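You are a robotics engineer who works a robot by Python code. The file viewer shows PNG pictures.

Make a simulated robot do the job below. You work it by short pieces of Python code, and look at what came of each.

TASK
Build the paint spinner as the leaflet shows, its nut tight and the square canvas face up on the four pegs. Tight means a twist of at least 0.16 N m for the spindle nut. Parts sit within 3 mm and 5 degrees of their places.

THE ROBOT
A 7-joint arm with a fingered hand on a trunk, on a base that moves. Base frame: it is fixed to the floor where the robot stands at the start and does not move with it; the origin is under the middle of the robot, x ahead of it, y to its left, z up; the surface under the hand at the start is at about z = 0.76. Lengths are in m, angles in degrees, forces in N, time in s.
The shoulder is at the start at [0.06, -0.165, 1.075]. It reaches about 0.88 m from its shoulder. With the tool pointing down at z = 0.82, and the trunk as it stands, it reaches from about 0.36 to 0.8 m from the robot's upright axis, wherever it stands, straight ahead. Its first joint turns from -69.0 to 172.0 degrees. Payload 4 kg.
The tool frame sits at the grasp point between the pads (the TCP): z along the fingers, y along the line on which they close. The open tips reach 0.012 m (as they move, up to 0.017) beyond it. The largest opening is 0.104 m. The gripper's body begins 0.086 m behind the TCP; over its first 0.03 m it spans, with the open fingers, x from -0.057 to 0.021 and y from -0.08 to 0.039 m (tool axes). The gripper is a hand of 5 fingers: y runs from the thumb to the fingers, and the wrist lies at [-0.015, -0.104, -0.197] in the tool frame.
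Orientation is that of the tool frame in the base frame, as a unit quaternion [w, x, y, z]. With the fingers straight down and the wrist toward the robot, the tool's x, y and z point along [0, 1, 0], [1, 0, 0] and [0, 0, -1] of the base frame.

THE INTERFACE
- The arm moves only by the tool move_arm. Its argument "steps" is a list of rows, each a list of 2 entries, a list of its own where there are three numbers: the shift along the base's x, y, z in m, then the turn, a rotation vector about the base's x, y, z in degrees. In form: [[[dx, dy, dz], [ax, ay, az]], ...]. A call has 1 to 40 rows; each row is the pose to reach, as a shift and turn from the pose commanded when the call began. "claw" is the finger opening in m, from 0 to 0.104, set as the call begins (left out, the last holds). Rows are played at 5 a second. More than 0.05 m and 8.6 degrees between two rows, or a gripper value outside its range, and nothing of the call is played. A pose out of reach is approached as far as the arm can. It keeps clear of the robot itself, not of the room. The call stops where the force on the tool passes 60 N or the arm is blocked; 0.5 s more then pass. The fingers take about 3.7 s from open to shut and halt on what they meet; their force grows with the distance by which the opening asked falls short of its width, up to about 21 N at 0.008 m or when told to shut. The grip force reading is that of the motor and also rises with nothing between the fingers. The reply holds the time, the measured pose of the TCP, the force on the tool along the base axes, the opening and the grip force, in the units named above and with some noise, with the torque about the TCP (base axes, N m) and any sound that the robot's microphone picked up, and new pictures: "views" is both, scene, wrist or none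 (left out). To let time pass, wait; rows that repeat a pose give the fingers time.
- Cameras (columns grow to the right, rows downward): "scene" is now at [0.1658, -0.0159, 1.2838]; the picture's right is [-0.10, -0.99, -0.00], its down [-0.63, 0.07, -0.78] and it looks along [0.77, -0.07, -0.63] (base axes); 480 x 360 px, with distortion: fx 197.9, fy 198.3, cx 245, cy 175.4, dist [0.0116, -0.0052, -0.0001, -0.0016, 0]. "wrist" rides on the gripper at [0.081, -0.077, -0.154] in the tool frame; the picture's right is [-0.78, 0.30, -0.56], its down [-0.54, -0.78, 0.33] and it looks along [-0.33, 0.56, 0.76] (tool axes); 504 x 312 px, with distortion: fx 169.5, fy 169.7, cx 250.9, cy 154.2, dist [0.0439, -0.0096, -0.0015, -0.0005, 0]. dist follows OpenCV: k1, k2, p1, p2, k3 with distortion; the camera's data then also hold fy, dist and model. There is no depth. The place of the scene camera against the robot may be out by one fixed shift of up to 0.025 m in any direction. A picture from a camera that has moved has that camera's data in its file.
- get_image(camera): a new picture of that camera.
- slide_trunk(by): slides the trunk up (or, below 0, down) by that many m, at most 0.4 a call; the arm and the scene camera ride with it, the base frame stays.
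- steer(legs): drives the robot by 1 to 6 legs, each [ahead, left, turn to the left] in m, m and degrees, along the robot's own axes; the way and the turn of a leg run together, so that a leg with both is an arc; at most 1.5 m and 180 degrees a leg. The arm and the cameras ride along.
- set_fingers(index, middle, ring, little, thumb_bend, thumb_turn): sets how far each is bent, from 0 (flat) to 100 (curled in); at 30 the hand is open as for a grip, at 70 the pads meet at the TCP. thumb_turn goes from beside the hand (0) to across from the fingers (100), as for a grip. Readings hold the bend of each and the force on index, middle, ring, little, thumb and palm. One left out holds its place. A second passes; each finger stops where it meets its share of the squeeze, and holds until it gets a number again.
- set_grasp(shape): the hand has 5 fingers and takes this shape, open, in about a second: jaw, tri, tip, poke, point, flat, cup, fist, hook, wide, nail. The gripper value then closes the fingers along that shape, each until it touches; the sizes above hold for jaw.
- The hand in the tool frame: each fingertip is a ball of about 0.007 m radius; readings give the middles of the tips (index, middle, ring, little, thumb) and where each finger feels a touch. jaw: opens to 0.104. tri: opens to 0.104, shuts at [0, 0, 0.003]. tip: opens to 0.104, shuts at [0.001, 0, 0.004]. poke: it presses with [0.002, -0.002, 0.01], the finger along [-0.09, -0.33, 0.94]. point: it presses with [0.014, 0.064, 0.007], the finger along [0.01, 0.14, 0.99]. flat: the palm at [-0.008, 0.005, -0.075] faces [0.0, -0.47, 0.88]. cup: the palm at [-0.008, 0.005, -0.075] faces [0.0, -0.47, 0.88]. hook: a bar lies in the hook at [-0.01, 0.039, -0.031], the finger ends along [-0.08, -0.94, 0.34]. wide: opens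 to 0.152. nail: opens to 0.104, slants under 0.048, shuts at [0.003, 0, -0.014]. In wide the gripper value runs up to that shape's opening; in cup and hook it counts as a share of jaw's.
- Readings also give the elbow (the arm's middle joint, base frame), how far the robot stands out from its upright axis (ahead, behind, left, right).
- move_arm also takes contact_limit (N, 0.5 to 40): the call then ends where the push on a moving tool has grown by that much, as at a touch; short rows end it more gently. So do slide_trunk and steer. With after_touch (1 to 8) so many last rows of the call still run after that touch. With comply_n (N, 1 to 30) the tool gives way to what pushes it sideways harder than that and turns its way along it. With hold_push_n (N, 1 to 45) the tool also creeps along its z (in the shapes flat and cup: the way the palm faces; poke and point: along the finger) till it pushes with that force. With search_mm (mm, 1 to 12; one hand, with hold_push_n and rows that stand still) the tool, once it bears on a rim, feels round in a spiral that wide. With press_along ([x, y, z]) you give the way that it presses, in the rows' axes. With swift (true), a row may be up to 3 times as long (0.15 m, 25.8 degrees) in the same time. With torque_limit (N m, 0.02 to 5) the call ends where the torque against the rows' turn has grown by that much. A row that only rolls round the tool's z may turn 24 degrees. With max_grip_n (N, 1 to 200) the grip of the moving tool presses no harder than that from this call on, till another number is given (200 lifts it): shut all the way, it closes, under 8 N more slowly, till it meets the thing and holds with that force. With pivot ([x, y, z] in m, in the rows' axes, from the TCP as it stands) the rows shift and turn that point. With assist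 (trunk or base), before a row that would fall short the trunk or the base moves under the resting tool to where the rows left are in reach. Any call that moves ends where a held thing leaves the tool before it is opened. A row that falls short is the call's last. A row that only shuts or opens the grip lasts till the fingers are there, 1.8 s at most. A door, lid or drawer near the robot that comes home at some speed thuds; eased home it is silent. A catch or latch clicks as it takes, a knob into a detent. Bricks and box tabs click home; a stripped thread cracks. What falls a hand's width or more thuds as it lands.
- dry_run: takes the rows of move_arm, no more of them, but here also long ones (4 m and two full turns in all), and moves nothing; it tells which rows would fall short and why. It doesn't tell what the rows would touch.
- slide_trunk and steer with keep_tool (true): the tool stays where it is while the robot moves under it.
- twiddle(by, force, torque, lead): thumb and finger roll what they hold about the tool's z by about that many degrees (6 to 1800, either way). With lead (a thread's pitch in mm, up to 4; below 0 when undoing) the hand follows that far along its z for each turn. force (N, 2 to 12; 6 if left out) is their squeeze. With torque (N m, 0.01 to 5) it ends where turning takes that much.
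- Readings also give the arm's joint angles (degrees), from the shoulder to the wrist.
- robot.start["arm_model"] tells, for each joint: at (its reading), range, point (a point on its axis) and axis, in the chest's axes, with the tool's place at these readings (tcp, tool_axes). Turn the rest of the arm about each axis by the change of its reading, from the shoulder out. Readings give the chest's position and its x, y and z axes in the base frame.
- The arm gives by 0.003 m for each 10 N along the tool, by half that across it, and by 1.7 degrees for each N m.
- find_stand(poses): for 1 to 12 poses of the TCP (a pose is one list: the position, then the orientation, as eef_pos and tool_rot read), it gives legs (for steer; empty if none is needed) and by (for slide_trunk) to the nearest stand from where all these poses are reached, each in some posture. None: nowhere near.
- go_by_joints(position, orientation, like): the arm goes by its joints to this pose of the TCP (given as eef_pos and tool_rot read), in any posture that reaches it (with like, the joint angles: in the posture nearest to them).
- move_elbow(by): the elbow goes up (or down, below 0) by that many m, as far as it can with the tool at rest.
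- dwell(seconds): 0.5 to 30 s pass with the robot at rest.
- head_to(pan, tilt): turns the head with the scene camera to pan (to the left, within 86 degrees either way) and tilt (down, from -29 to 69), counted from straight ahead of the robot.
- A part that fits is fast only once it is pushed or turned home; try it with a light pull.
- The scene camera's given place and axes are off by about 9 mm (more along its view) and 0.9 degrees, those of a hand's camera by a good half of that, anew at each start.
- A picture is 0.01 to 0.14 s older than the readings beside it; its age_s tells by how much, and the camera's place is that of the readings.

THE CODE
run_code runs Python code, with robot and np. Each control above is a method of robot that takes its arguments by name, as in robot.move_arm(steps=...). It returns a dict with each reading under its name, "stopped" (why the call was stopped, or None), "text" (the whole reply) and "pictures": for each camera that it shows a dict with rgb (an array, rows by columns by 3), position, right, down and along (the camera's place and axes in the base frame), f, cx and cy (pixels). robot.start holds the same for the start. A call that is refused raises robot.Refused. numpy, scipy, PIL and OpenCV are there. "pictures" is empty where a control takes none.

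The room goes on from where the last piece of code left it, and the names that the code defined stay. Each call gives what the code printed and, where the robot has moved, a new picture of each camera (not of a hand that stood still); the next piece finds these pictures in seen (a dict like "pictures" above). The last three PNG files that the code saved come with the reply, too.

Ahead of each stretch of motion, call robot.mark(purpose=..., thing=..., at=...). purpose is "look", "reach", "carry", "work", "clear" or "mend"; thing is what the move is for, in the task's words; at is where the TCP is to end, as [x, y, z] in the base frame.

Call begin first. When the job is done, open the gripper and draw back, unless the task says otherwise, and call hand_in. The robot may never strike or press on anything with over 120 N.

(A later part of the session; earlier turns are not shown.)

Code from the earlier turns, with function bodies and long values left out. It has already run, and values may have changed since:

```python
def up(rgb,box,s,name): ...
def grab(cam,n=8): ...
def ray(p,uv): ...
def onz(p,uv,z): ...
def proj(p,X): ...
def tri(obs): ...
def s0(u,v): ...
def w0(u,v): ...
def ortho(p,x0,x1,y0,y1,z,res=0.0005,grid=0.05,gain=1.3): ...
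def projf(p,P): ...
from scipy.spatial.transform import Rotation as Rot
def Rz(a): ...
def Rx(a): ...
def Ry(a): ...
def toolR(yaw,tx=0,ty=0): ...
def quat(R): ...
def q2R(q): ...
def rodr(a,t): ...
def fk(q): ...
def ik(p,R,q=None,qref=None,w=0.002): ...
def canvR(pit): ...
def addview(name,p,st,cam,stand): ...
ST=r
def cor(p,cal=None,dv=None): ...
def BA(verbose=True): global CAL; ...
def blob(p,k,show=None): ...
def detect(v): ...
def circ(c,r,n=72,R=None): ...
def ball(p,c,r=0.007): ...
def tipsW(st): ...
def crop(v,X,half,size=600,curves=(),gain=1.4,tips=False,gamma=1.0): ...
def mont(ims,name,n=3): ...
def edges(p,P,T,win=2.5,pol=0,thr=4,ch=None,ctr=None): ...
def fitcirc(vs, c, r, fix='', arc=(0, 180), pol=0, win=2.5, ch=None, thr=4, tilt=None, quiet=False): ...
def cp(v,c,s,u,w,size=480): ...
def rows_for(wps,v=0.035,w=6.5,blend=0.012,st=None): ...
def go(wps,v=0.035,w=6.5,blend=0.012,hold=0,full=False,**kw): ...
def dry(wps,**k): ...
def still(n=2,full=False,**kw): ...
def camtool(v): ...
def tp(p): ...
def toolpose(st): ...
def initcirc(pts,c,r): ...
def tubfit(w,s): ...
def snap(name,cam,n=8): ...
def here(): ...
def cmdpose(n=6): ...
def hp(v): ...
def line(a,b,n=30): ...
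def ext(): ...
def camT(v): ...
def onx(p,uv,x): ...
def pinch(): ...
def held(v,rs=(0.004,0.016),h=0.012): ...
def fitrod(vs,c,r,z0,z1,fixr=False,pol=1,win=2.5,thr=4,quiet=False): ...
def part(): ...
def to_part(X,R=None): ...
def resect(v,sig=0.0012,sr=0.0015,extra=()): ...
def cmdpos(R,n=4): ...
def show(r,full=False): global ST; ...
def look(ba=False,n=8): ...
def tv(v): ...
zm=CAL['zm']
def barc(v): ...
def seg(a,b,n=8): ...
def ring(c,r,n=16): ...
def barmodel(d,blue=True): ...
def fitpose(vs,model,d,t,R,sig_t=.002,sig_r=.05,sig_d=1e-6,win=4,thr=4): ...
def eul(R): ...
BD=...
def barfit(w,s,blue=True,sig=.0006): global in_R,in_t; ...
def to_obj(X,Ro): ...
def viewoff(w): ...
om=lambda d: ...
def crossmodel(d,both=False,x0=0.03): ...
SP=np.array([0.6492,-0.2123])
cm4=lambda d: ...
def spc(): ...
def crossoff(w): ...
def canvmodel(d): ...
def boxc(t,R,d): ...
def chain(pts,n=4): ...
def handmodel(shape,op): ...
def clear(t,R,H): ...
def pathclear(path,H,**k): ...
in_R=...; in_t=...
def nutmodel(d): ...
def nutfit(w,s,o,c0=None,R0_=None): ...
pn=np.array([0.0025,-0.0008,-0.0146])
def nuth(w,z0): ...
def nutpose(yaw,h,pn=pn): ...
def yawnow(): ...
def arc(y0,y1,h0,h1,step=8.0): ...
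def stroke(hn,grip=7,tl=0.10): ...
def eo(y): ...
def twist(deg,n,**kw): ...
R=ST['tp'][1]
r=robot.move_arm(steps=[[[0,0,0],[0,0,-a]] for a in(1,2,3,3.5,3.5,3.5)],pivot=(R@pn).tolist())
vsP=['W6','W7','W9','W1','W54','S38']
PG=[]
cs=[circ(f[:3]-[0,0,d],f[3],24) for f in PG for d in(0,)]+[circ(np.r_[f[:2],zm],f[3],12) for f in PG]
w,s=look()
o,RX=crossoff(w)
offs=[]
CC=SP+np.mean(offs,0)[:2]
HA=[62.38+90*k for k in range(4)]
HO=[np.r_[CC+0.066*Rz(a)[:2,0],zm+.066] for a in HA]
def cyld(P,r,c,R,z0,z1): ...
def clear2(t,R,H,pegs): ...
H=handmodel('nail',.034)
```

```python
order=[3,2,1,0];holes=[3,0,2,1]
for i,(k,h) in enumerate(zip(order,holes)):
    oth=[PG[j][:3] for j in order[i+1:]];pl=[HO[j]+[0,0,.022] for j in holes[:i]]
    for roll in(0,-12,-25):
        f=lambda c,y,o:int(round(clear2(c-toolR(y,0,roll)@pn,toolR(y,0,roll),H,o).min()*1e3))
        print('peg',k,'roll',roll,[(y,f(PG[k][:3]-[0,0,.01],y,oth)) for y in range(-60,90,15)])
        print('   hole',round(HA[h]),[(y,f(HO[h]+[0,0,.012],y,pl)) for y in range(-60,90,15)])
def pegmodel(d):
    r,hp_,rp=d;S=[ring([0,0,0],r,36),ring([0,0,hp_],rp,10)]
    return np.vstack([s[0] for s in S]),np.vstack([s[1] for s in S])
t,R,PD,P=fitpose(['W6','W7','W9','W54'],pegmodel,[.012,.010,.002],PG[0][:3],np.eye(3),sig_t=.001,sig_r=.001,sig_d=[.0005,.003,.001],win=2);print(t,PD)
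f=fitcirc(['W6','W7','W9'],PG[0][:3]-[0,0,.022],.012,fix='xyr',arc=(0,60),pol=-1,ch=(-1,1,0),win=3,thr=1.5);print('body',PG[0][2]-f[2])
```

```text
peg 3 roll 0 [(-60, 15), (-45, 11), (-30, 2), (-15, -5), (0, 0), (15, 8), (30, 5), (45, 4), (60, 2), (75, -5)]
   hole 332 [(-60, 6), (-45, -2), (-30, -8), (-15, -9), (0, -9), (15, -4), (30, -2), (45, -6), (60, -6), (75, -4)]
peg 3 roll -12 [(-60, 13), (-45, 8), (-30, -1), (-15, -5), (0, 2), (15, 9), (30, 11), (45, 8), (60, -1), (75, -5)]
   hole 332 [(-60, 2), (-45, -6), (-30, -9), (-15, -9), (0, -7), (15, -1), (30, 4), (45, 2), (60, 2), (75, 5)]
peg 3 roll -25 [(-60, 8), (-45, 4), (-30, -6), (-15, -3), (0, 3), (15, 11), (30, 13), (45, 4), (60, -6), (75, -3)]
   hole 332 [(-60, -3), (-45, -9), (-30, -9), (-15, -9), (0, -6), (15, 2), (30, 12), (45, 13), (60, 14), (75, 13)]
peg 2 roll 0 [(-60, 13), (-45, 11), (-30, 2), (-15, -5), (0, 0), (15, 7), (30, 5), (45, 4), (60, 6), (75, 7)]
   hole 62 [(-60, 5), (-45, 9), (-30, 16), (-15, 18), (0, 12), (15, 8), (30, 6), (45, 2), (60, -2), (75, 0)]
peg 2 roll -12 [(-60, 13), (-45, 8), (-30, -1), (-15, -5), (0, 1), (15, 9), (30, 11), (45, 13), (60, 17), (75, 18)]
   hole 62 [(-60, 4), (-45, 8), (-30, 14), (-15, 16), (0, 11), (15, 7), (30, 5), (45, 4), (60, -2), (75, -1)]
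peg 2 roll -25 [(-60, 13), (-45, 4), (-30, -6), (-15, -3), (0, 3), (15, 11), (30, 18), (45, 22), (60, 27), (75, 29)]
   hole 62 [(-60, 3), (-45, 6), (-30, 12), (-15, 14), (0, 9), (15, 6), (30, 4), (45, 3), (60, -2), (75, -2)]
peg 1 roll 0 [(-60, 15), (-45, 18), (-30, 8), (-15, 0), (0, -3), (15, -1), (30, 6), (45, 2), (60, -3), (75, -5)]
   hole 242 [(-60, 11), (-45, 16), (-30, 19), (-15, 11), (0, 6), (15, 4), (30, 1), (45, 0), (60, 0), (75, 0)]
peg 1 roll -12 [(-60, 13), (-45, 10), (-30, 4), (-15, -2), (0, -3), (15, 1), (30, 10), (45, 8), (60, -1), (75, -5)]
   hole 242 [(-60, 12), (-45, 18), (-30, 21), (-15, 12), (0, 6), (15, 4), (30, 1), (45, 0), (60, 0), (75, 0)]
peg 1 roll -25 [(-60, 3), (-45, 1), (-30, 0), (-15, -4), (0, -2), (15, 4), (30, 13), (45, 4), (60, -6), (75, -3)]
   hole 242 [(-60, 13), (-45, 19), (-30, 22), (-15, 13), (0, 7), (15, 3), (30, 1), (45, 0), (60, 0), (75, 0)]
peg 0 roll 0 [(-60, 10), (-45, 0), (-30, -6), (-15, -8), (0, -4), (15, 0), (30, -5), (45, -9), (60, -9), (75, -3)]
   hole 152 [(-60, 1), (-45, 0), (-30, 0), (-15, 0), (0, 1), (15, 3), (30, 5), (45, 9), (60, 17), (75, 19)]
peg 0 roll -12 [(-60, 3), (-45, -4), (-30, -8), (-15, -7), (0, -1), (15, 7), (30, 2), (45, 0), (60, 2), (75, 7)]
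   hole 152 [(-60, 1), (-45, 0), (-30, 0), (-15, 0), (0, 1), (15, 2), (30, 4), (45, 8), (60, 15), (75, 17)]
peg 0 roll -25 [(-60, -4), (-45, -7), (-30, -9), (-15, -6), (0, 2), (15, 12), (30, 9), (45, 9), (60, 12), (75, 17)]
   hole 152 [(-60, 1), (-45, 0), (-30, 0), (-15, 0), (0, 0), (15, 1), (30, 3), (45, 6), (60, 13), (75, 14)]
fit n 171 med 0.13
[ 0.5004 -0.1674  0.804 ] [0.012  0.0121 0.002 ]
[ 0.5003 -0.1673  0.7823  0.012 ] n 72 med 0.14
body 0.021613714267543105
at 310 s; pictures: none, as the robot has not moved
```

```python
def trimodel(op):
    h=op/2+.008
    th=[(0,-h,.003,.0095),(0,-h-.016,-.014,.011),(0,-.044,-.055,.015),(-.002,-.032,-.09,.021)]
    S=[chain(th)]+[chain([(x,h,.004,.007),(x,h+.011,-.009,.008),(x,yp,-.034,.009),(x,.03,-.078,.012)]) for x,yp in((.009,.048),(-.01,.053))]
    S+=[chain([(-.026,0,-.04,.008),(-.028,.024,-.042,.009),(-.03,.028,-.08,.011)]),chain([(-.038,-.002,-.047,.008),(-.043,.018,-.05,.009),(-.047,.02,-.085,.011)]),
       chain([(-.046,.02,-.087,.012),(-.044,-.02,-.11,.014),(-.035,-.06,-.14,.018)]),chain([(-.015,-.06,-.14,.035),(-.015,-.104,-.197,.045)])]
    return np.vstack(S)
HT=trimodel(.034);pt_=np.array([0,-0.0005,0.0035])
for i,(k,h) in enumerate(zip(order,holes)):
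    oth=[PG[j][:3] for j in order[i+1:]];pl=[HO[j]+[0,0,.022] for j in holes[:i]]
    for nm,HH in(('tri',HT),('tip',handmodel('tip',.034))):
        f=lambda c,y,o:int(round(clear2(c-toolR(y)@pt_,toolR(y),HH,o).min()*1e3))
        print(nm,'peg',k,[(y,f(PG[k][:3]-[0,0,.009],y,oth)) for y in range(-90,90,15)])
        print('   hole',round(HA[h]),[(y,f(HO[h]+[0,0,.013],y,pl)) for y in range(-90,90,15)])
for c,y in((PG[3][:3],-58),(PG[2][:3],-58),(PG[1][:3],-55),(PG[0][:3],-70),(HO[3]+[0,0,.016],-75),(HO[3]+[0,0,.016],-90)):
    print(y,robot.dry_run(steps=rows_for([(c+[0,0,.06],toolR(y)),(c-[0,0,.006],toolR(y))]))['text'][:200].split('\n')[0])
```

```text
tri peg 3 [(-90, -1), (-75, 6), (-60, 12), (-45, 4), (-30, -1), (-15, 1), (0, -1), (15, 1), (30, 8), (45, 4), (60, -1), (75, 0)]
   hole 332 [(-90, 9), (-75, 6), (-60, 3), (-45, -3), (-30, -6), (-15, -9), (0, -9), (15, -9), (30, -4), (45, 5), (60, 5), (75, 6)]
tip peg 3 [(-90, 1), (-75, 7), (-60, 16), (-45, 11), (-30, 4), (-15, 1), (0, 4), (15, 11), (30, 19), (45, 10), (60, 4), (75, 1)]
   hole 332 [(-90, 14), (-75, 11), (-60, 8), (-45, 1), (-30, -4), (-15, -5), (0, -3), (15, 2), (30, 7), (45, 5), (60, 5), (75, 6)]
tri peg 2 [(-90, 24), (-75, 19), (-60, 12), (-45, 4), (-30, -1), (-15, 0), (0, -1), (15, 0), (30, 8), (45, 17), (60, 23), (75, 25)]
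   hole 62 [(-90, 5), (-75, 7), (-60, 11), (-45, 16), (-30, 19), (-15, 13), (0, 9), (15, 6), (30, 4), (45, 4), (60, 4), (75, 3)]
tip peg 2 [(-90, 29), (-75, 23), (-60, 19), (-45, 11), (-30, 4), (-15, 1), (0, 4), (15, 11), (30, 20), (45, 20), (60, 23), (75, 25)]
   hole 62 [(-90, 6), (-75, 9), (-60, 12), (-45, 17), (-30, 23), (-15, 19), (0, 14), (15, 10), (30, 8), (45, 6), (60, 6), (75, 6)]
tri peg 1 [(-90, -1), (-75, 6), (-60, 15), (-45, 13), (-30, 4), (-15, 0), (0, -4), (15, -6), (30, -3), (45, 4), (60, -1), (75, 0)]
   hole 242 [(-90, 4), (-75, 6), (-60, 8), (-45, 12), (-30, 17), (-15, 18), (0, 13), (15, 9), (30, 6), (45, 4), (60, 4), (75, 4)]
tip peg 1 [(-90, 1), (-75, 7), (-60, 16), (-45, 17), (-30, 8), (-15, 2), (0, 0), (15, 3), (30, 10), (45, 6), (60, 1), (75, 0)]
   hole 242 [(-90, 9), (-75, 11), (-60, 15), (-45, 21), (-30, 26), (-15, 19), (0, 14), (15, 10), (30, 8), (45, 6), (60, 5), (75, 5)]
tri peg 0 [(-90, 24), (-75, 14), (-60, 5), (-45, -3), (-30, -6), (-15, -8), (0, -7), (15, -6), (30, -1), (45, -4), (60, -4), (75, 1)]
   hole 152 [(-90, 13), (-75, 9), (-60, 6), (-45, 4), (-30, 4), (-15, 4), (0, 6), (15, 8), (30, 11), (45, 16), (60, 20), (75, 14)]
tip peg 0 [(-90, 28), (-75, 18), (-60, 9), (-45, 1), (-30, -4), (-15, -4), (0, 0), (15, 6), (30, -1), (45, -4), (60, -4), (75, 1)]
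   hole 152 [(-90, 14), (-75, 10), (-60, 7), (-45, 6), (-30, 5), (-15, 5), (0, 7), (15, 9), (30, 13), (45, 17), (60, 24), (75, 20)]
-58 every row is in reach
-58 every row is in reach
-55 every row is in reach
-70 every row is in reach
-75 every row is in reach
-90 every row is in reach
at 310 s; pictures: scene, wrist
```

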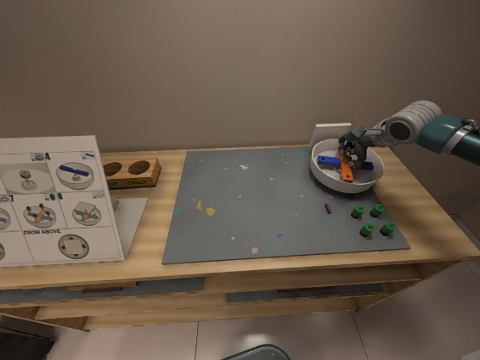

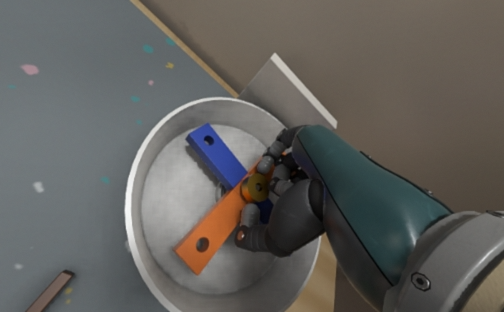

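```python
f=lambda c,y,o:np.round(clear2(c-toolR(y)@pn,toolR(y),H,o)*1e3).astype(int).tolist()
print([(y,f(HO[3]+[0,0,.013],y,[])) for y in(-70,-80,-90)],[(y,f(HO[1]+[0,0,.013],y,[HO[j]+[0,0,.022] for j in(0,2,3)])) for y in(-80,-90,-100,50)],[(y,f(PG[0][:3]-[0,0,.009],y,[])) for y in(-70,-80,-90)])
GD=0.009
def peg_reach(k,yaw,others):
    R=toolR(yaw);g=PG[k][:3]-[0,0,GD]-R@pn;t0=ST['tp'][0];zt=zm+0.105
    path=[(np.r_[t0[:2],max(zt,t0[2]+.03)],None),(np.r_[g[:2],zt],R),(g+[0,0,0.036],R)]
    p0,R_0=ST['tp'];c=np.array([clear2(p0+np.array(a),Rot.from_rotvec(b,degrees=True).as_matrix()@R_0,H,others) for a,b in rows_for(path,v=0.03,blend=0.01)]).min(1);print(np.round(c*1e3))
    robot.mark(purpose="reach", thing="peg", at=g.tolist())
    go(path,v=0.03,blend=0.01)
    w,s=look()
    t,Rr,_,P=fitpose([w],pegmodel,PD,PG[k][:3],np.eye(3),sig_t=[.002,.002,.0005],sig_r=.001,win=3)
    e=tv(w)[0]-ST['tp'][0]-(t-PG[k][:3]);print('true-cmd',np.round(e*1e3,1))
    return g,R,e,crop(w,t,50,700,[P],1.6,tips=True)
g,R,e,im=peg_reach(3,-58,[p[:3] for p in PG]);mont([im],'a.png')
```

```text
[(-70, [8, 15, 20, 1000]), (-80, [10, 23, 28, 1000]), (-90, [13, 30, 27, 1000])] [(-80, [5, 149, 31, 27]), (-90, [6, 157, 37, 30]), (-100, [9, 162, 43, 35]), (50, [12, 118, 22, 40])] [(-70, [16, 233, 107, 1000]), (-80, [22, 241, 114, 1000]), (-90, [28, 247, 119, 1000])]
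[ 2. 17. 29. 29. 39. 36. 38. 39. 55. 67. 63. 40. 23. 16.]
CMD [ 0.4335 -0.2113  0.8167] meas-cmd [-0.6 -1.1 -1.1] wrist_force: [0.0, -0.6, -0.5] | torque: [0.03, 0.0, 0.0] | width: 0.0363 | grip_force: 0.1 | finger forces: [0.0, 0.0, 0.0, 0.1, 0.1, 0.0] | joint angles: [60.3, 113.4, -81.4, 138.4, 43.4, -70.6, 99.2]
views 65 [1, 21] true-cmd [-0.5 -1.6 -0.9]
fit n 48 med 0.1
true-cmd [-0.5 -1.9 -0.9]
at 314 s; pictures: scene, wrist, a.png
```

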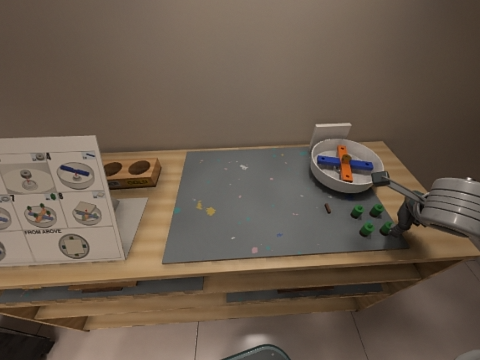

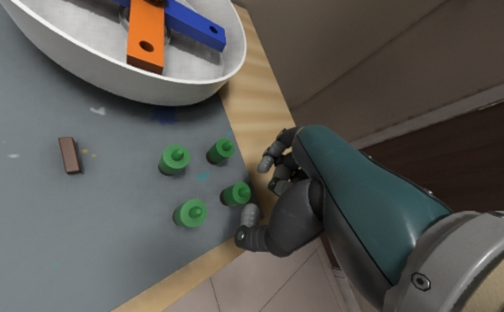

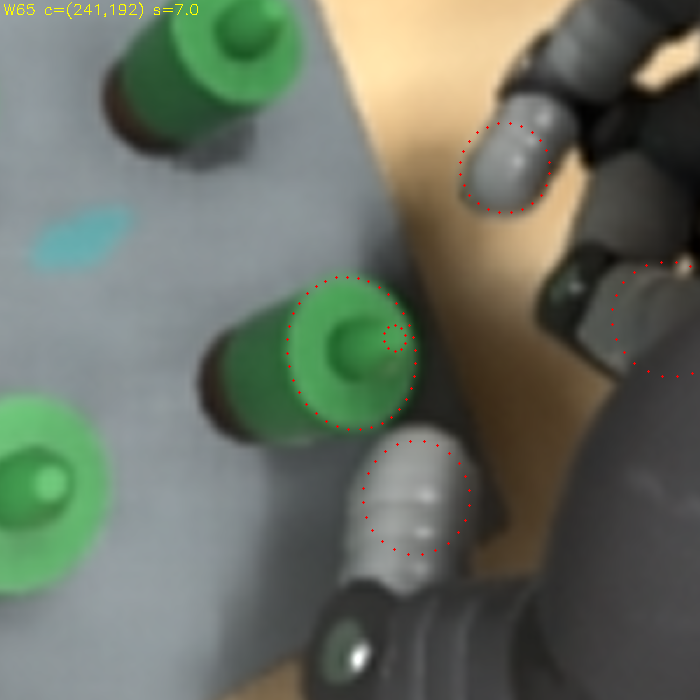

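```python
def pegmodel2(d):
    r,hp_,rp=d;P,T=ring([0,0,-.022],r,36);m=np.cos(np.arctan2(P[:,1],P[:,0])-np.radians(133))>0.2
    S=[ring([0,0,0],r,36),ring([0,0,hp_],rp,10),(P[m],T[m])]
    return np.vstack([s[0] for s in S]),np.vstack([s[1] for s in S])
def peg_pick(k,g,R,e,yaw,hole):
    global in_t,in_R
    g=g-0.7*e
    go([(g+[0,0,.02],R),(g,R)],v=0.012,blend=0.003)
    still(2,claw=0.0,max_grip_n=6)
    w,s=look()
    t,Rr,_,P=fitpose([w],pegmodel2,PD,PG[k][:3],Rz(yaw),sig_t=[.002,.002,.0004],sig_r=[.03,.03,.001],win=3)
    t0,Rc=tv(w);in_t=Rc.T@(t-t0);in_R=Rc.T@Rr;print('in tool',in_t,'axis',Rr[:,2],'pinch',pinch())
    robot.mark(purpose="carry", thing="peg", at=(HO[hole]+[0,0,-0.002]).tolist())
    go([(ST['tp'][0]+[0,0,0.025],None)],v=0.007)
    return crop(w,t,40,700,[P],1.8,tips=True)
def pegfit(w,s=None,sig=.0005):
    global in_t,in_R
    t0,Rc=tv(w);t,R,_,P=fitpose([w]+([s] if s else []),pegmodel2,PD,t0+Rc@in_t,Rc@in_R,sig_t=sig,sig_r=[.04,.04,.001],win=2.5)
    in_t=Rc.T@(t-t0);in_R=Rc.T@R;print('peg',t,'axis',R[:,2],'in tool',in_t);return t,R,P
a=peg_pick(3,g,R,e,-58,3)
w,s=look();t,Rr,P=pegfit(w)
mont([a,crop(w,t,40,700,[P],1.8)],'a.png')
```

```text
CMD [ 0.4335 -0.2105  0.7814] meas-cmd [-0.3 -1.7  0.3] wrist_force: [0.4, 0.5, 0.8] | torque: [0.01, 0.02, -0.02] | width: 0.0363 | grip_force: 0.0 | finger forces: [0.0, 0.1, 0.0, 0.0, 0.0, 0.1] | joint angles: [58.0, 110.1, -86.5, 136.6, 36.6, -68.6, 105.1]
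CMD [ 0.4334 -0.2109  0.7812] meas-cmd [-0.3 -1.1  0.8] wrist_force: [0.0, 0.6, 0.4] | mean force: [-0.01, -0.01, 0.02] | torque: [0.0, -0.01, 0.0] | width: 0.0181 | grip_force: 6.1 | finger forces: [6.3, 0.0, 0.0, 0.1, 6.5, 0.0] | touch: [[0.0034, 0.0108, -0.0138], -, -, -, [0.0032, -0.0122, -0.015]] | joint angles: [58.0, 110.1, -86.5, 136.7, 36.6, -68.7, 105.0]
views 66 [1, 21] true-cmd [-0.2 -0.8  0.6]
fit n 54 med 0.13
in tool [ 0.003  -0.0011 -0.0226] axis [-0.0027 -0.0076  1.    ] pinch [ 0.0033 -0.001  -0.014 ]
CMD [ 0.4332 -0.2113  0.8063] meas-cmd [0.9 0.6 0.3] wrist_force: [0.9, -0.1, -0.1] | torque: [-0.02, -0.01, -0.01] | width: 0.0181 | grip_force: 6.3 | finger forces: [6.6, 0.0, 0.0, 0.0, 6.6, 0.0] | touch: [[0.0045, 0.0111, -0.0128], -, -, -, [0.0036, -0.0122, -0.0142]] | joint angles: [60.6, 112.3, -83.2, 138.0, 41.8, -70.7, 100.7]
views 67 [1, 21] true-cmd [ 0.6 -0.4  0.8]
fit n 66 med 0.15
peg [ 0.4359 -0.2091  0.8296] axis [ 0.0053 -0.0098  0.9999] in tool [ 0.0031 -0.0009 -0.0225]
at 319 s; pictures: scene, wrist, a.png
```

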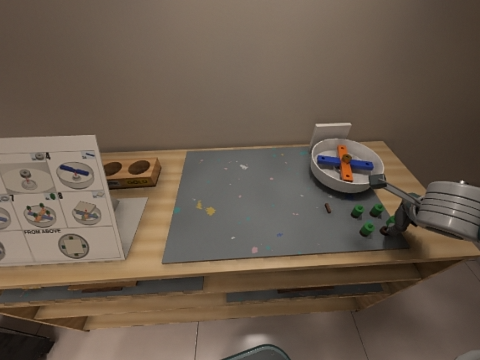

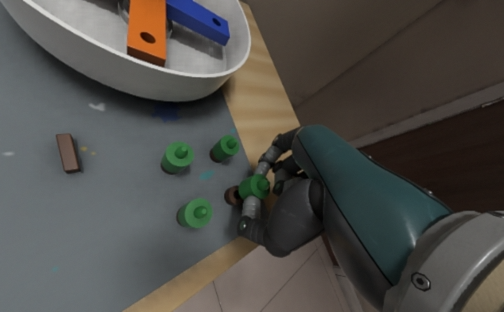

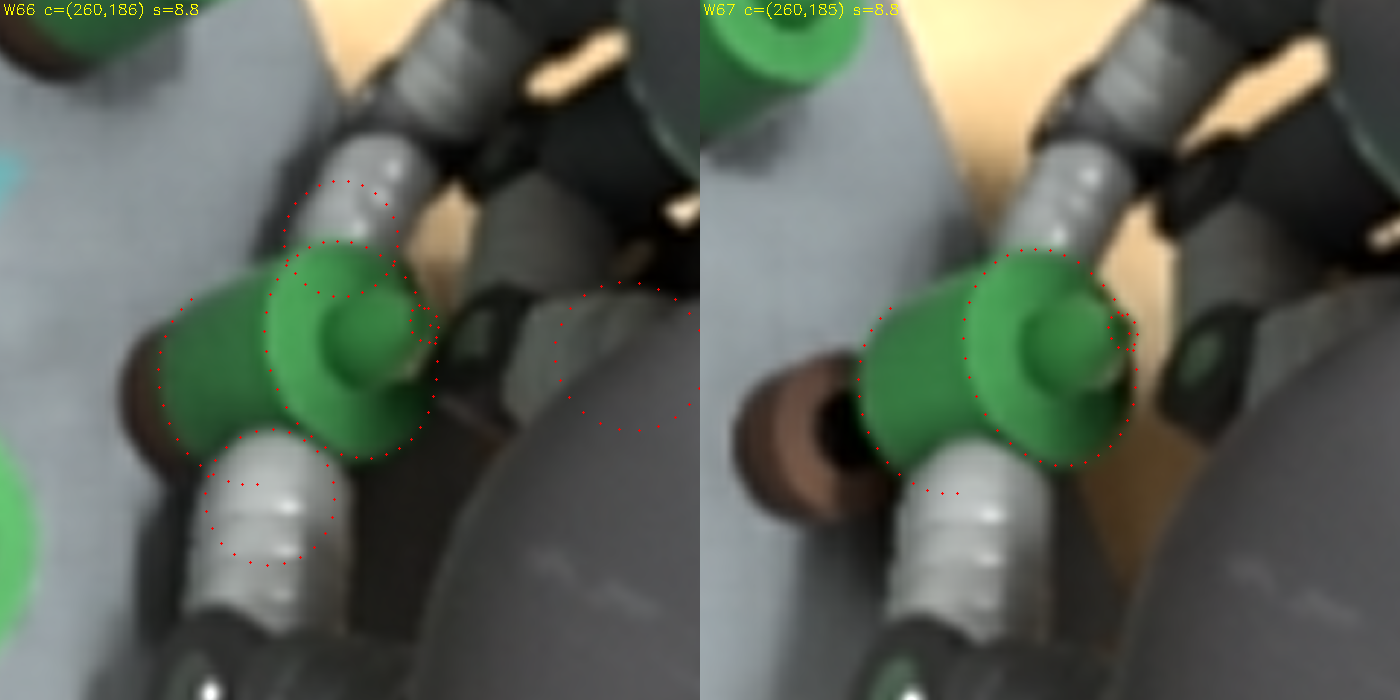

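```python
def peg_carry(hole,yaw):
    c=ST['tp'][0]+ST['tp'][1]@in_t;h=HO[hole];y0=eul(ST['tp'][1]@in_R)[0]
    go([to_obj(np.r_[c[:2],zm+.145],Rz(y0)),to_obj(np.r_[h[:2],zm+.15],Rz(yaw)),to_obj(h+[0,0,.034+.010],Rz(yaw))],v=0.028,blend=0.010)
    return peg_check(hole)
def peg_check(hole):
    w,s=look();t,Rr,P=pegfit(w)
    tb,Rc,_,Pb=fitpose([w],cm4,BD,np.r_[CC,zm+.066],RX,sig_t=[.002,.002,.0006],sig_r=[.003,.003,.02])
    h=tb+Rc@Rz(90*hole)@[.066,0,0];tip=t-0.034*Rr[:,2]
    print('cross',tb-np.r_[CC,zm+.066],eul(Rc),'stem tip - hole',np.round((tip-h)*1e3,1),'shoulder',np.round((t-h)*1e3,1))
    cs=[P,circ(h,.005,16),circ(tip,.005,16)]
    mont([crop(w,t,90,700,cs+[Pb],1.5),crop(s,t,18,700,cs,1.6)],'a.png')
    return tip-h,Rr,t-h
d,Rr,_=peg_carry(3,-82)
```

```text
CMD [ 0.7053 -0.2443  0.857 ] meas-cmd [ 0.6 -0.5  0.6] wrist_force: [-0.9, 0.4, -0.9] | torque: [-0.02, -0.01, 0.0] | width: 0.0181 | grip_force: 6.1 | finger forces: [6.5, 0.0, 0.0, 0.0, 6.6, 0.1] | touch: [[0.0038, 0.0113, -0.0126], -, -, -, [0.0029, -0.0114, -0.014]] | joint angles: [69.1, 60.3, -61.6, 81.1, 39.5, -102.2, 92.4]
views 68 [0, 21] true-cmd [ 0.6 -0.5  0.6]
fit n 65 med 0.15
peg [ 0.7088 -0.2433  0.8798] axis [-0.0186  0.0169  0.9997] in tool [ 0.003  -0.0008 -0.0222]
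fit n 91 med 0.2
cross [-0.0003  0.0011  0.0002] [62.16 -0.05  0.21] stem tip - hole [ 1.5 -2.1 10.5] shoulder [ 0.9 -1.5 44.4]
at 323 s; pictures: scene, wrist, a.png
```

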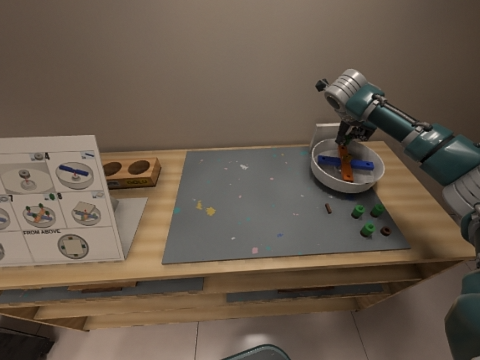

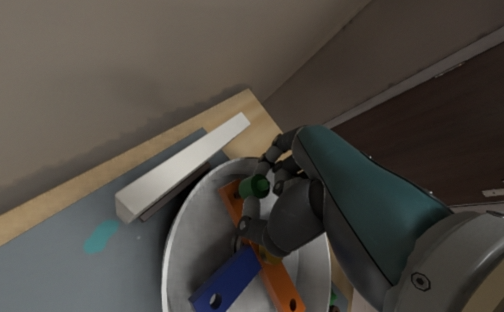

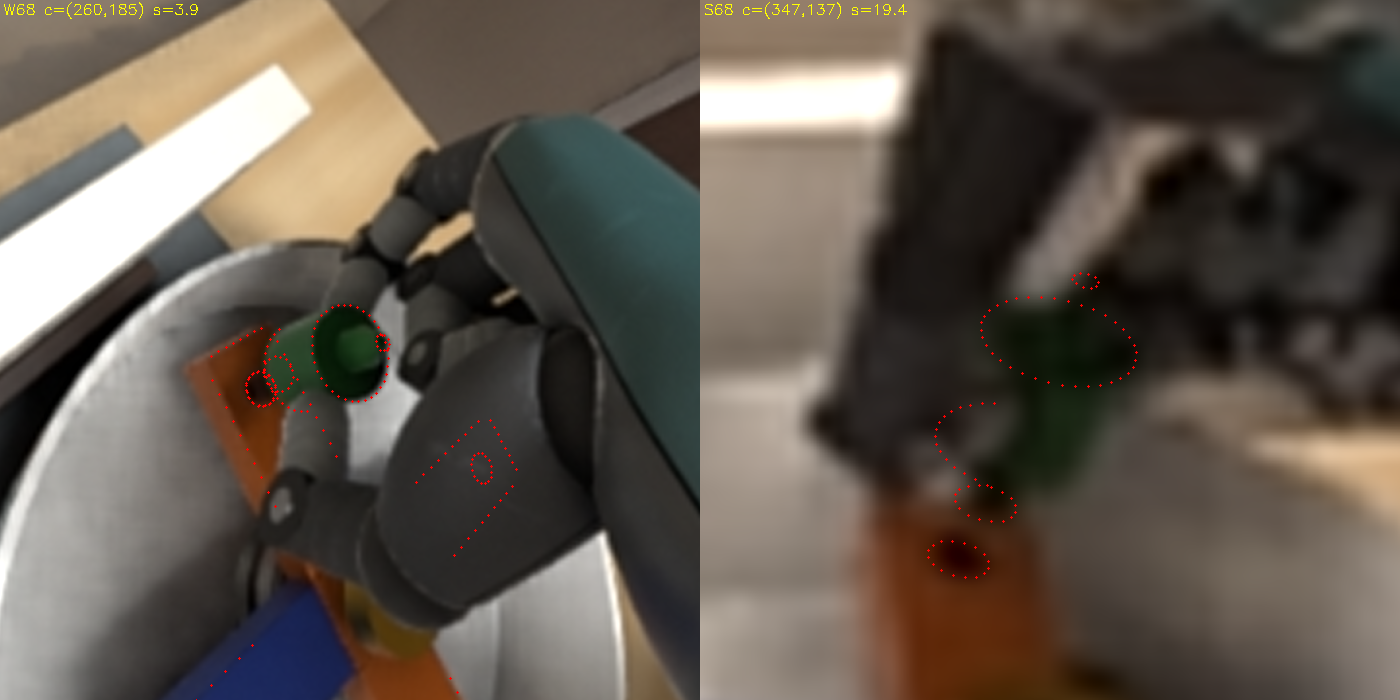

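```python
def peg_lower(dx,dy,hs,cl=2.5):
    free=hs-0.034-0.002;zs=np.r_[free*np.array([.3,.7,1]),np.arange(free+.002,hs-0.022+0.002,0.002)]
    fr=np.minimum(1,np.arange(1,len(zs)+1)/2)
    show(robot.move_arm(steps=[[[-dx*a,-dy*a,-z],[0,0,0]] for a,z in zip(fr,zs)],contact_limit=cl))
peg_lower(0.0012,-0.0018,0.0444)
d,Rr,ds=peg_check(3)
```

```text
CMD [ 0.7041 -0.2426  0.8325] meas-cmd [0.4 0.8 0.1] wrist_force: [0.4, 1.1, 1.5] | torque: [0.0, 0.05, 0.04] | width: 0.0179 | grip_force: 6.4 | finger forces: [6.9, 0.0, 0.0, 0.0, 6.8, 0.0] | touch: [[0.0038, 0.0107, -0.0136], -, -, -, [0.0045, -0.0125, -0.0154]] | joint angles: [67.4, 60.4, -63.6, 81.2, 39.9, -99.7, 94.9]
views 69 [0, 21] true-cmd [0.4 0.8 0.1]
fit n 64 med 0.16
peg [ 0.7078 -0.2401  0.8546] axis [-0.0003  0.0159  0.9999] in tool [ 0.0033 -0.0008 -0.0219]
fit n 67 med 0.22
cross [-0.0004  0.0018 -0.0003] [63.95 -0.02  0.43] stem tip - hole [ -0.9  -1.4 -14. ] shoulder [-0.9 -0.8 20. ]
at 326 s; pictures: scene, wrist, a.png
```

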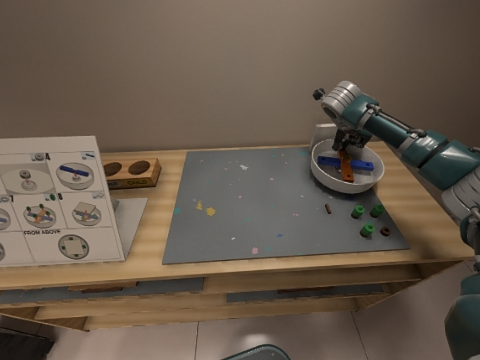

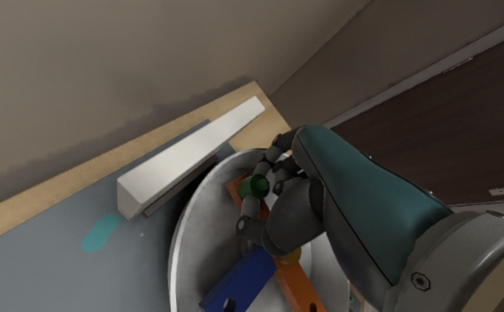

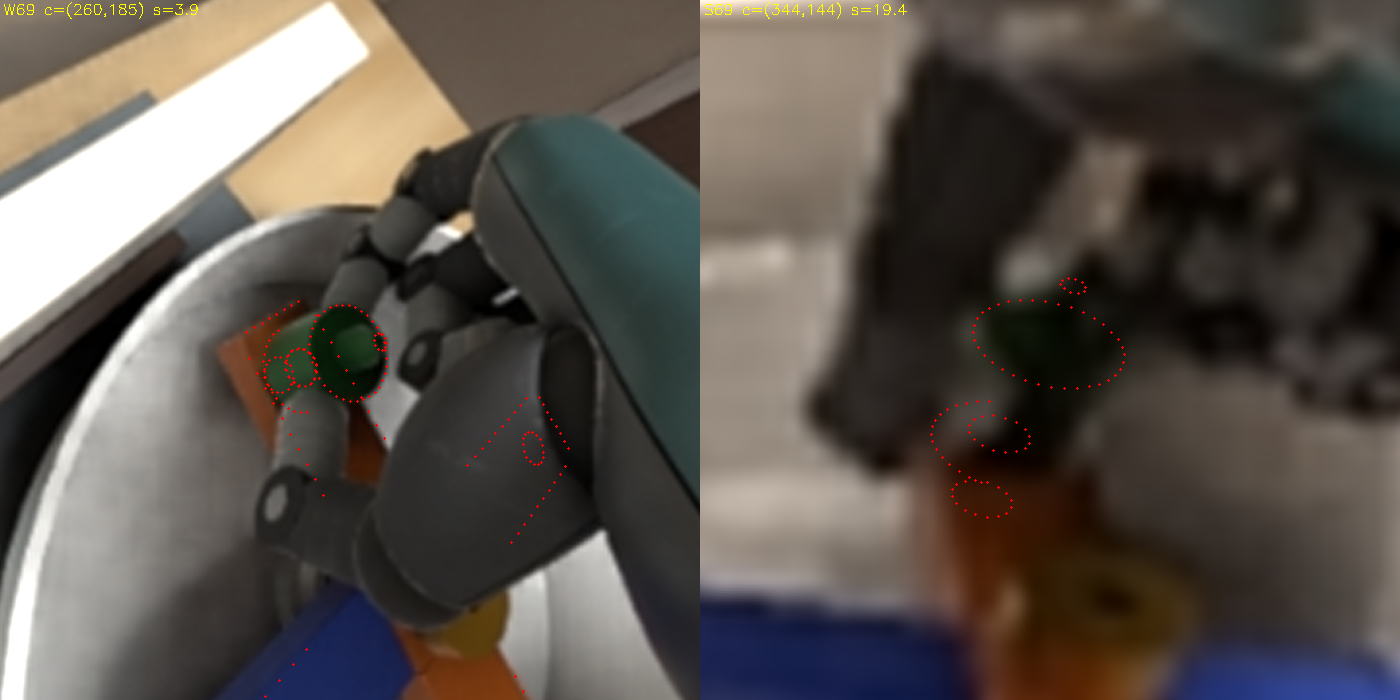

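```python
robot.mark(purpose="work", thing="peg", at=ST['tp'][0].tolist())
z0=ST['tp'][0][2]
still(1,claw=0.0,max_grip_n=12)
show(robot.move_arm(steps=[[[0,0,0],[0,0,0]]]*6,hold_push_n=8))
d,Rr,ds=peg_check(3)
dz=z0+0.0045-ST['tp'][0][2]
show(robot.move_arm(steps=[[[0,0,dz*a],[0,0,0]] for a in(.3,.6,.8,1,1,1)]))
d,Rr,ds=peg_check(3)
```

```text
CMD [ 0.7041 -0.2424  0.8328] meas-cmd [ 0.5  0.8 -0.3] wrist_force: [-0.5, -0.2, 1.2] | mean force: [-0.21, -0.11, 1.08] | torque: [-0.01, 0.05, -0.01] | width: 0.0178 | grip_force: 12.1 | finger forces: [11.0, 0.0, 0.0, 0.0, 11.1, 0.1] | touch: [[0.0049, 0.0106, -0.0108], -, -, -, [0.003, -0.0133, -0.0132]] | joint angles: [67.4, 60.4, -63.6, 81.2, 39.9, -99.7, 94.9]
CMD [ 0.7045 -0.2423  0.8271] meas-cmd [ 0.5 -0.3  4. ] wrist_force: [1.4, 0.0, 6.4] | mean force: [0.92, 0.01, 4.79] | torque: [0.09, 0.02, 0.01] | width: 0.0175 | grip_force: 11.9 | finger forces: [13.3, 0.0, 0.1, 0.0, 13.5, 0.1] | touch: [[0.0045, 0.0109, -0.0116], -, -, -, [0.0027, -0.0115, -0.0112]] | joint angles: [67.1, 60.4, -63.5, 81.1, 39.9, -99.2, 95.0]
views 70 [0, 21] true-cmd [ 0.5 -0.3  4. ]
fit n 65 med 0.19
peg [ 0.7084 -0.2417  0.8531] axis [0.0299 0.0042 0.9995] in tool [ 0.0035 -0.0001 -0.022 ]
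fit n 65 med 0.19
cross [ 0.0001  0.0008 -0.    ] [64.63  0.04  0.43] stem tip - hole [ -2.2  -2.2 -15.8] shoulder [-1.1 -2.1 18.2]
CMD [ 0.7046 -0.2421  0.837 ] meas-cmd [-0.4  0.2  0.4] wrist_force: [-0.7, 0.0, -0.5] | mean force: [-0.01, 0.3, -0.29] | torque: [0.02, 0.0, -0.01] | width: 0.017 | grip_force: 11.8 | finger forces: [11.4, 0.0, 0.0, 0.1, 11.4, 0.1] | touch: [[0.0039, 0.0106, -0.0108], -, -, -, [0.0026, -0.0126, -0.0137]] | joint angles: [67.5, 60.6, -63.2, 81.5, 40.0, -100.2, 94.6]
views 71 [0, 21] true-cmd [-0.4  0.2  0.4]
fit n 61 med 0.17
peg [ 0.707  -0.2405  0.8591] axis [-0.0123  0.0034  0.9999] in tool [ 0.0029 -0.0008 -0.0216]
fit n 81 med 0.2
cross [-0.0014  0.0014 -0.0003] [62.55 -0.09  0.27] stem tip - hole [ 0.4  0.5 -9.6] shoulder [-0.1  0.6 24.4]
at 329 s; pictures: scene, wrist, a.png
```

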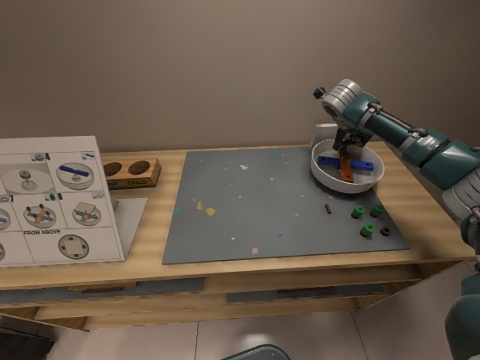

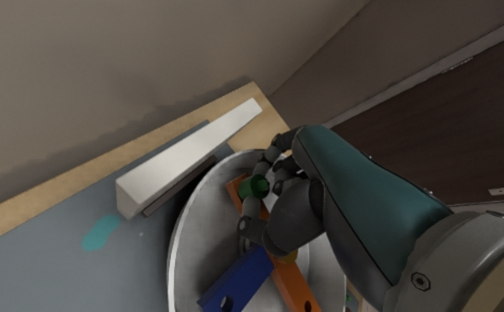

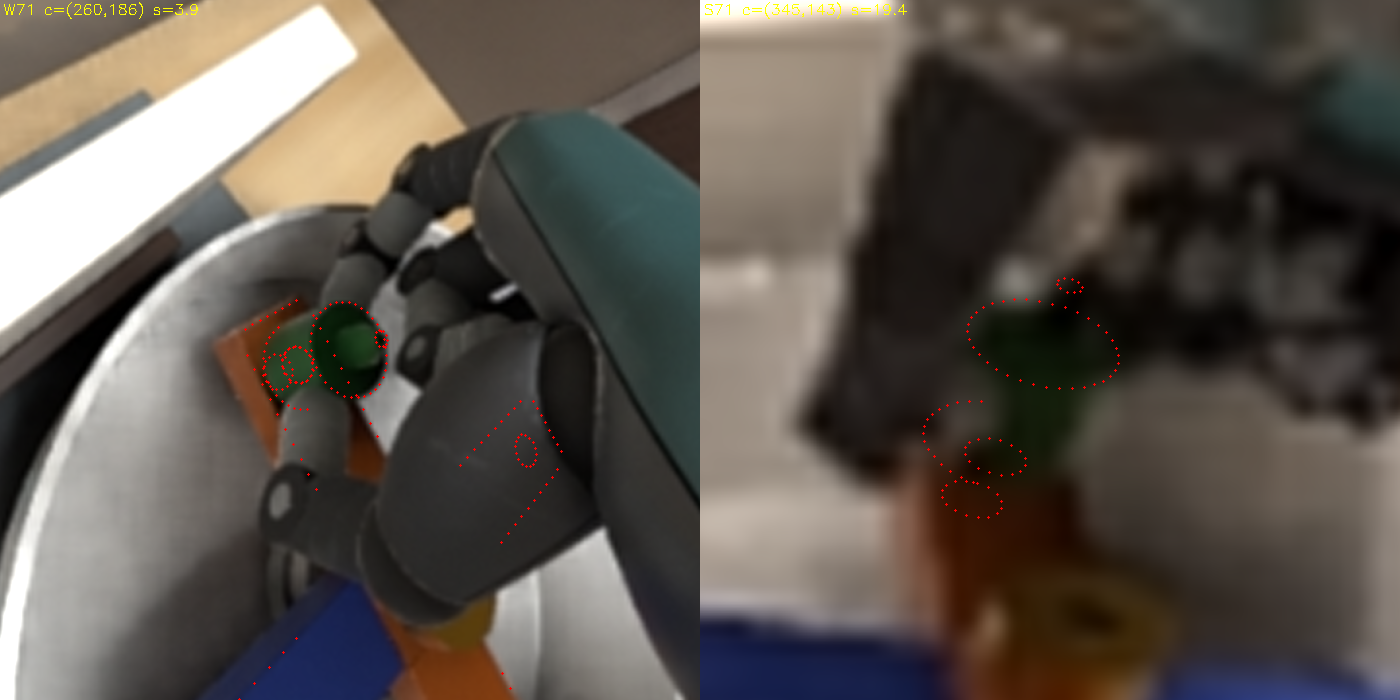

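```python
for i in(65,68,69,70,71):
    vs=['W%d'%i,'S%d'%i];R_=RX
    for it in range(2): tb,R_,_,Pb=fitpose(vs,cm4,BD,np.r_[CC,zm+.066],R_,sig_t=[.001,.001,.0006],sig_r=[.04,.04,.02],win=4)
    print(i,tb-np.r_[CC,zm+.066],eul(R_),'hole z',np.round(((tb+R_@Rz(270)@[.066,0,0])[2]-zm-.066)*1e3,1))
mont([crop('W%d'%i,(245,190),28,460,[],2.6) for i in(69,70,71)]+[crop('S%d'%i,(345,160),30,460,[],1.8) for i in(69,70,71)],'a.png')
```

```text
fit n 245 med 0.15
fit n 245 med 0.15
65 [ 0.0001 -0.0005 -0.001 ] [62.4  -0.26 -0.14] hole z -0.8
fit n 236 med 0.17
fit n 237 med 0.17
68 [-0.0003  0.0011  0.0004] [62.21  0.09  0.05] hole z 0.3
fit n 210 med 0.24
fit n 209 med 0.23
69 [-0.0004  0.0013 -0.0005] [62.2   0.06  2.71] hole z -3.6
fit n 215 med 0.21
fit n 216 med 0.21
70 [-0.0003  0.0007 -0.0004] [62.36  0.66  3.55] hole z -4.5
fit n 214 med 0.2
fit n 213 med 0.2
71 [-0.001   0.0015  0.0001] [62.65 -0.11  0.12] hole z -0.1
at 329 s; pictures: a.png
```

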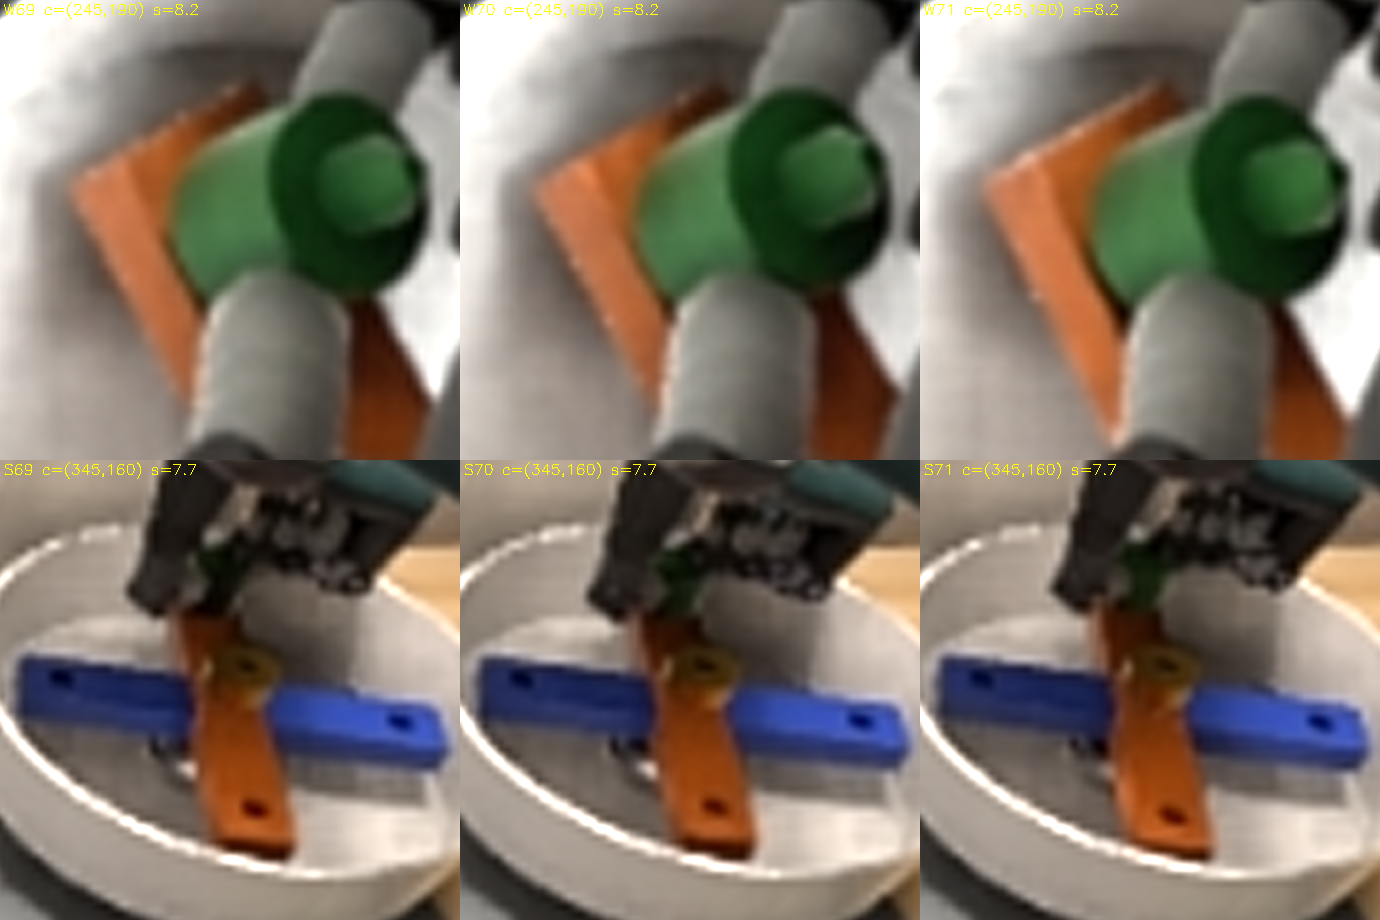

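```python
show(robot.move_arm(steps=[[[0,0,-0.0014],[0,0,0]],[[0,0,-0.0026],[0,0,0]]]))
def peg_release():
    robot.mark(purpose="clear", thing="peg", at=(ST['tp'][0]+[0,0,0.04]).tolist())
    still(1,claw=0.034)
peg_release()
def peg_reach(k,yaw,others):
    R=toolR(yaw);g=PG[k][:3]-[0,0,GD]-R@pn;t0=ST['tp'][0];zt=zm+0.112
    path=[(np.r_[t0[:2],zt],None),(np.r_[g[:2],zt-0.004],R),(g+[0,0,0.036],R)]
    p0,R_0=ST['tp'];c=np.array([clear2(p0+np.array(a),Rot.from_rotvec(b,degrees=True).as_matrix()@R_0,H,others) for a,b in rows_for(path,v=0.03,blend=0.008)]).min(1);print(np.round(c*1e3))
    assert c[2:].min()>0.008
    robot.mark(purpose="reach", thing="peg", at=g.tolist())
    go(path,v=0.03,blend=0.008)
    w,s=look()
    t,Rr,_,P=fitpose([w],pegmodel,PD,PG[k][:3],np.eye(3),sig_t=[.002,.002,.0005],sig_r=.001,win=3)
    e=tv(w)[0]-ST['tp'][0]-(t-PG[k][:3]);print('true-cmd',np.round(e*1e3,1))
    return g,R,e,crop(w,t,50,700,[P],1.6,tips=True),crop(s,np.r_[CC,zm+.07],32,700,[],1.5)
g,R,e,im,im2=peg_reach(2,-60,[p[:3] for p in PG[:3]]+[HO[3]+[0,0,.022]])
a=peg_pick(2,g,R,e,-60,0)
mont([im2,a],'b.png')
if ST['grip_force']>3: d,Rr,ds=peg_carry(0,-30)
```

```text
CMD [ 0.7046 -0.2421  0.8343] meas-cmd [ 0.  -0.9  0. ] wrist_force: [-0.5, -0.6, 0.5] | torque: [0.01, 0.03, 0.03] | width: 0.017 | grip_force: 12.2 | finger forces: [11.6, 0.0, 0.0, 0.1, 11.8, 0.0] | touch: [[0.0041, 0.0109, -0.0115], -, -, -, [0.0028, -0.0125, -0.0124]] | joint angles: [67.3, 60.5, -63.2, 81.2, 39.9, -99.8, 94.7]
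CMD [ 0.7049 -0.2421  0.8344] meas-cmd [-0.5 -1.  -0.1] wrist_force: [0.4, 0.7, 0.4] | mean force: [0.13, 0.09, -0.09] | torque: [-0.01, 0.03, 0.0] | width: 0.0341 | grip_force: 0.0 | finger forces: [0.0, 0.0, 0.0, 0.0, 0.0, 0.0] | joint angles: [67.3, 60.5, -63.2, 81.3, 39.9, -99.8, 94.7]
[ 4. 14. 25. 35. 35. 42. 47. 40. 41. 51. 70. 66. 41. 23. 16.]
CMD [ 0.4442 -0.1578  0.8167] meas-cmd [-0.9  1.5  0.8] wrist_force: [0.5, 0.1, -0.5] | torque: [0.0, -0.02, -0.02] | width: 0.0345 | grip_force: 0.1 | finger forces: [0.0, 0.0, 0.0, 0.0, 0.0, 0.1] | joint angles: [55.2, 104.4, -74.0, 143.6, 44.0, -83.7, 109.7]
views 72 [4, 21] true-cmd [ 0.  -0.   0.6]
fit n 49 med 0.12
true-cmd [-0.1 -0.3  0.5]
CMD [ 0.445  -0.1576  0.7803] meas-cmd [ 0.1 -0.2  0.5] wrist_force: [-0.3, 0.5, 1.0] | torque: [-0.04, 0.02, 0.04] | width: 0.0345 | grip_force: 0.1 | finger forces: [0.0, 0.1, 0.1, 0.0, 0.0, 0.0] | joint angles: [51.3, 101.7, -78.9, 141.4, 36.0, -80.2, 114.2]
CMD [ 0.445  -0.1572  0.7799] meas-cmd [-0.3 -0.2  0.8] wrist_force: [-0.6, 1.1, 1.6] | mean force: [-0.12, -0.31, 0.77] | torque: [0.01, 0.0, 0.01] | width: 0.0189 | grip_force: 2.9 | finger forces: [3.8, 0.0, 0.0, 0.0, 3.7, 0.0] | touch: [[0.0035, 0.0103, -0.0126], -, -, -, [0.0019, -0.014, -0.0145]] | joint angles: [51.2, 101.7, -78.9, 141.5, 36.0, -80.2, 114.3]
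views 73 [2, 20] true-cmd [ 0.3 -1.2  0.7]
fit n 56 med 0.1
in tool [ 0.0022 -0.0022 -0.0236] axis [-0.0081 -0.0039  1.    ] pinch [ 0.0027 -0.002  -0.0138]
CMD [ 0.4449 -0.1572  0.8049] meas-cmd [0.2 0.3 0.9] wrist_force: [0.3, 0.3, 0.6] | torque: [-0.01, -0.03, 0.0] | width: 0.0202 | grip_force: 3.0 | finger forces: [3.0, 0.0, 0.0, 0.1, 3.0, 0.0] | touch: [[0.0043, 0.0101, -0.0144], -, -, -, [0.0019, -0.0141, -0.0151]] | joint angles: [53.3, 103.7, -75.2, 143.0, 40.9, -81.9, 111.2]
at 340 s; pictures: scene, wrist, b.png
```

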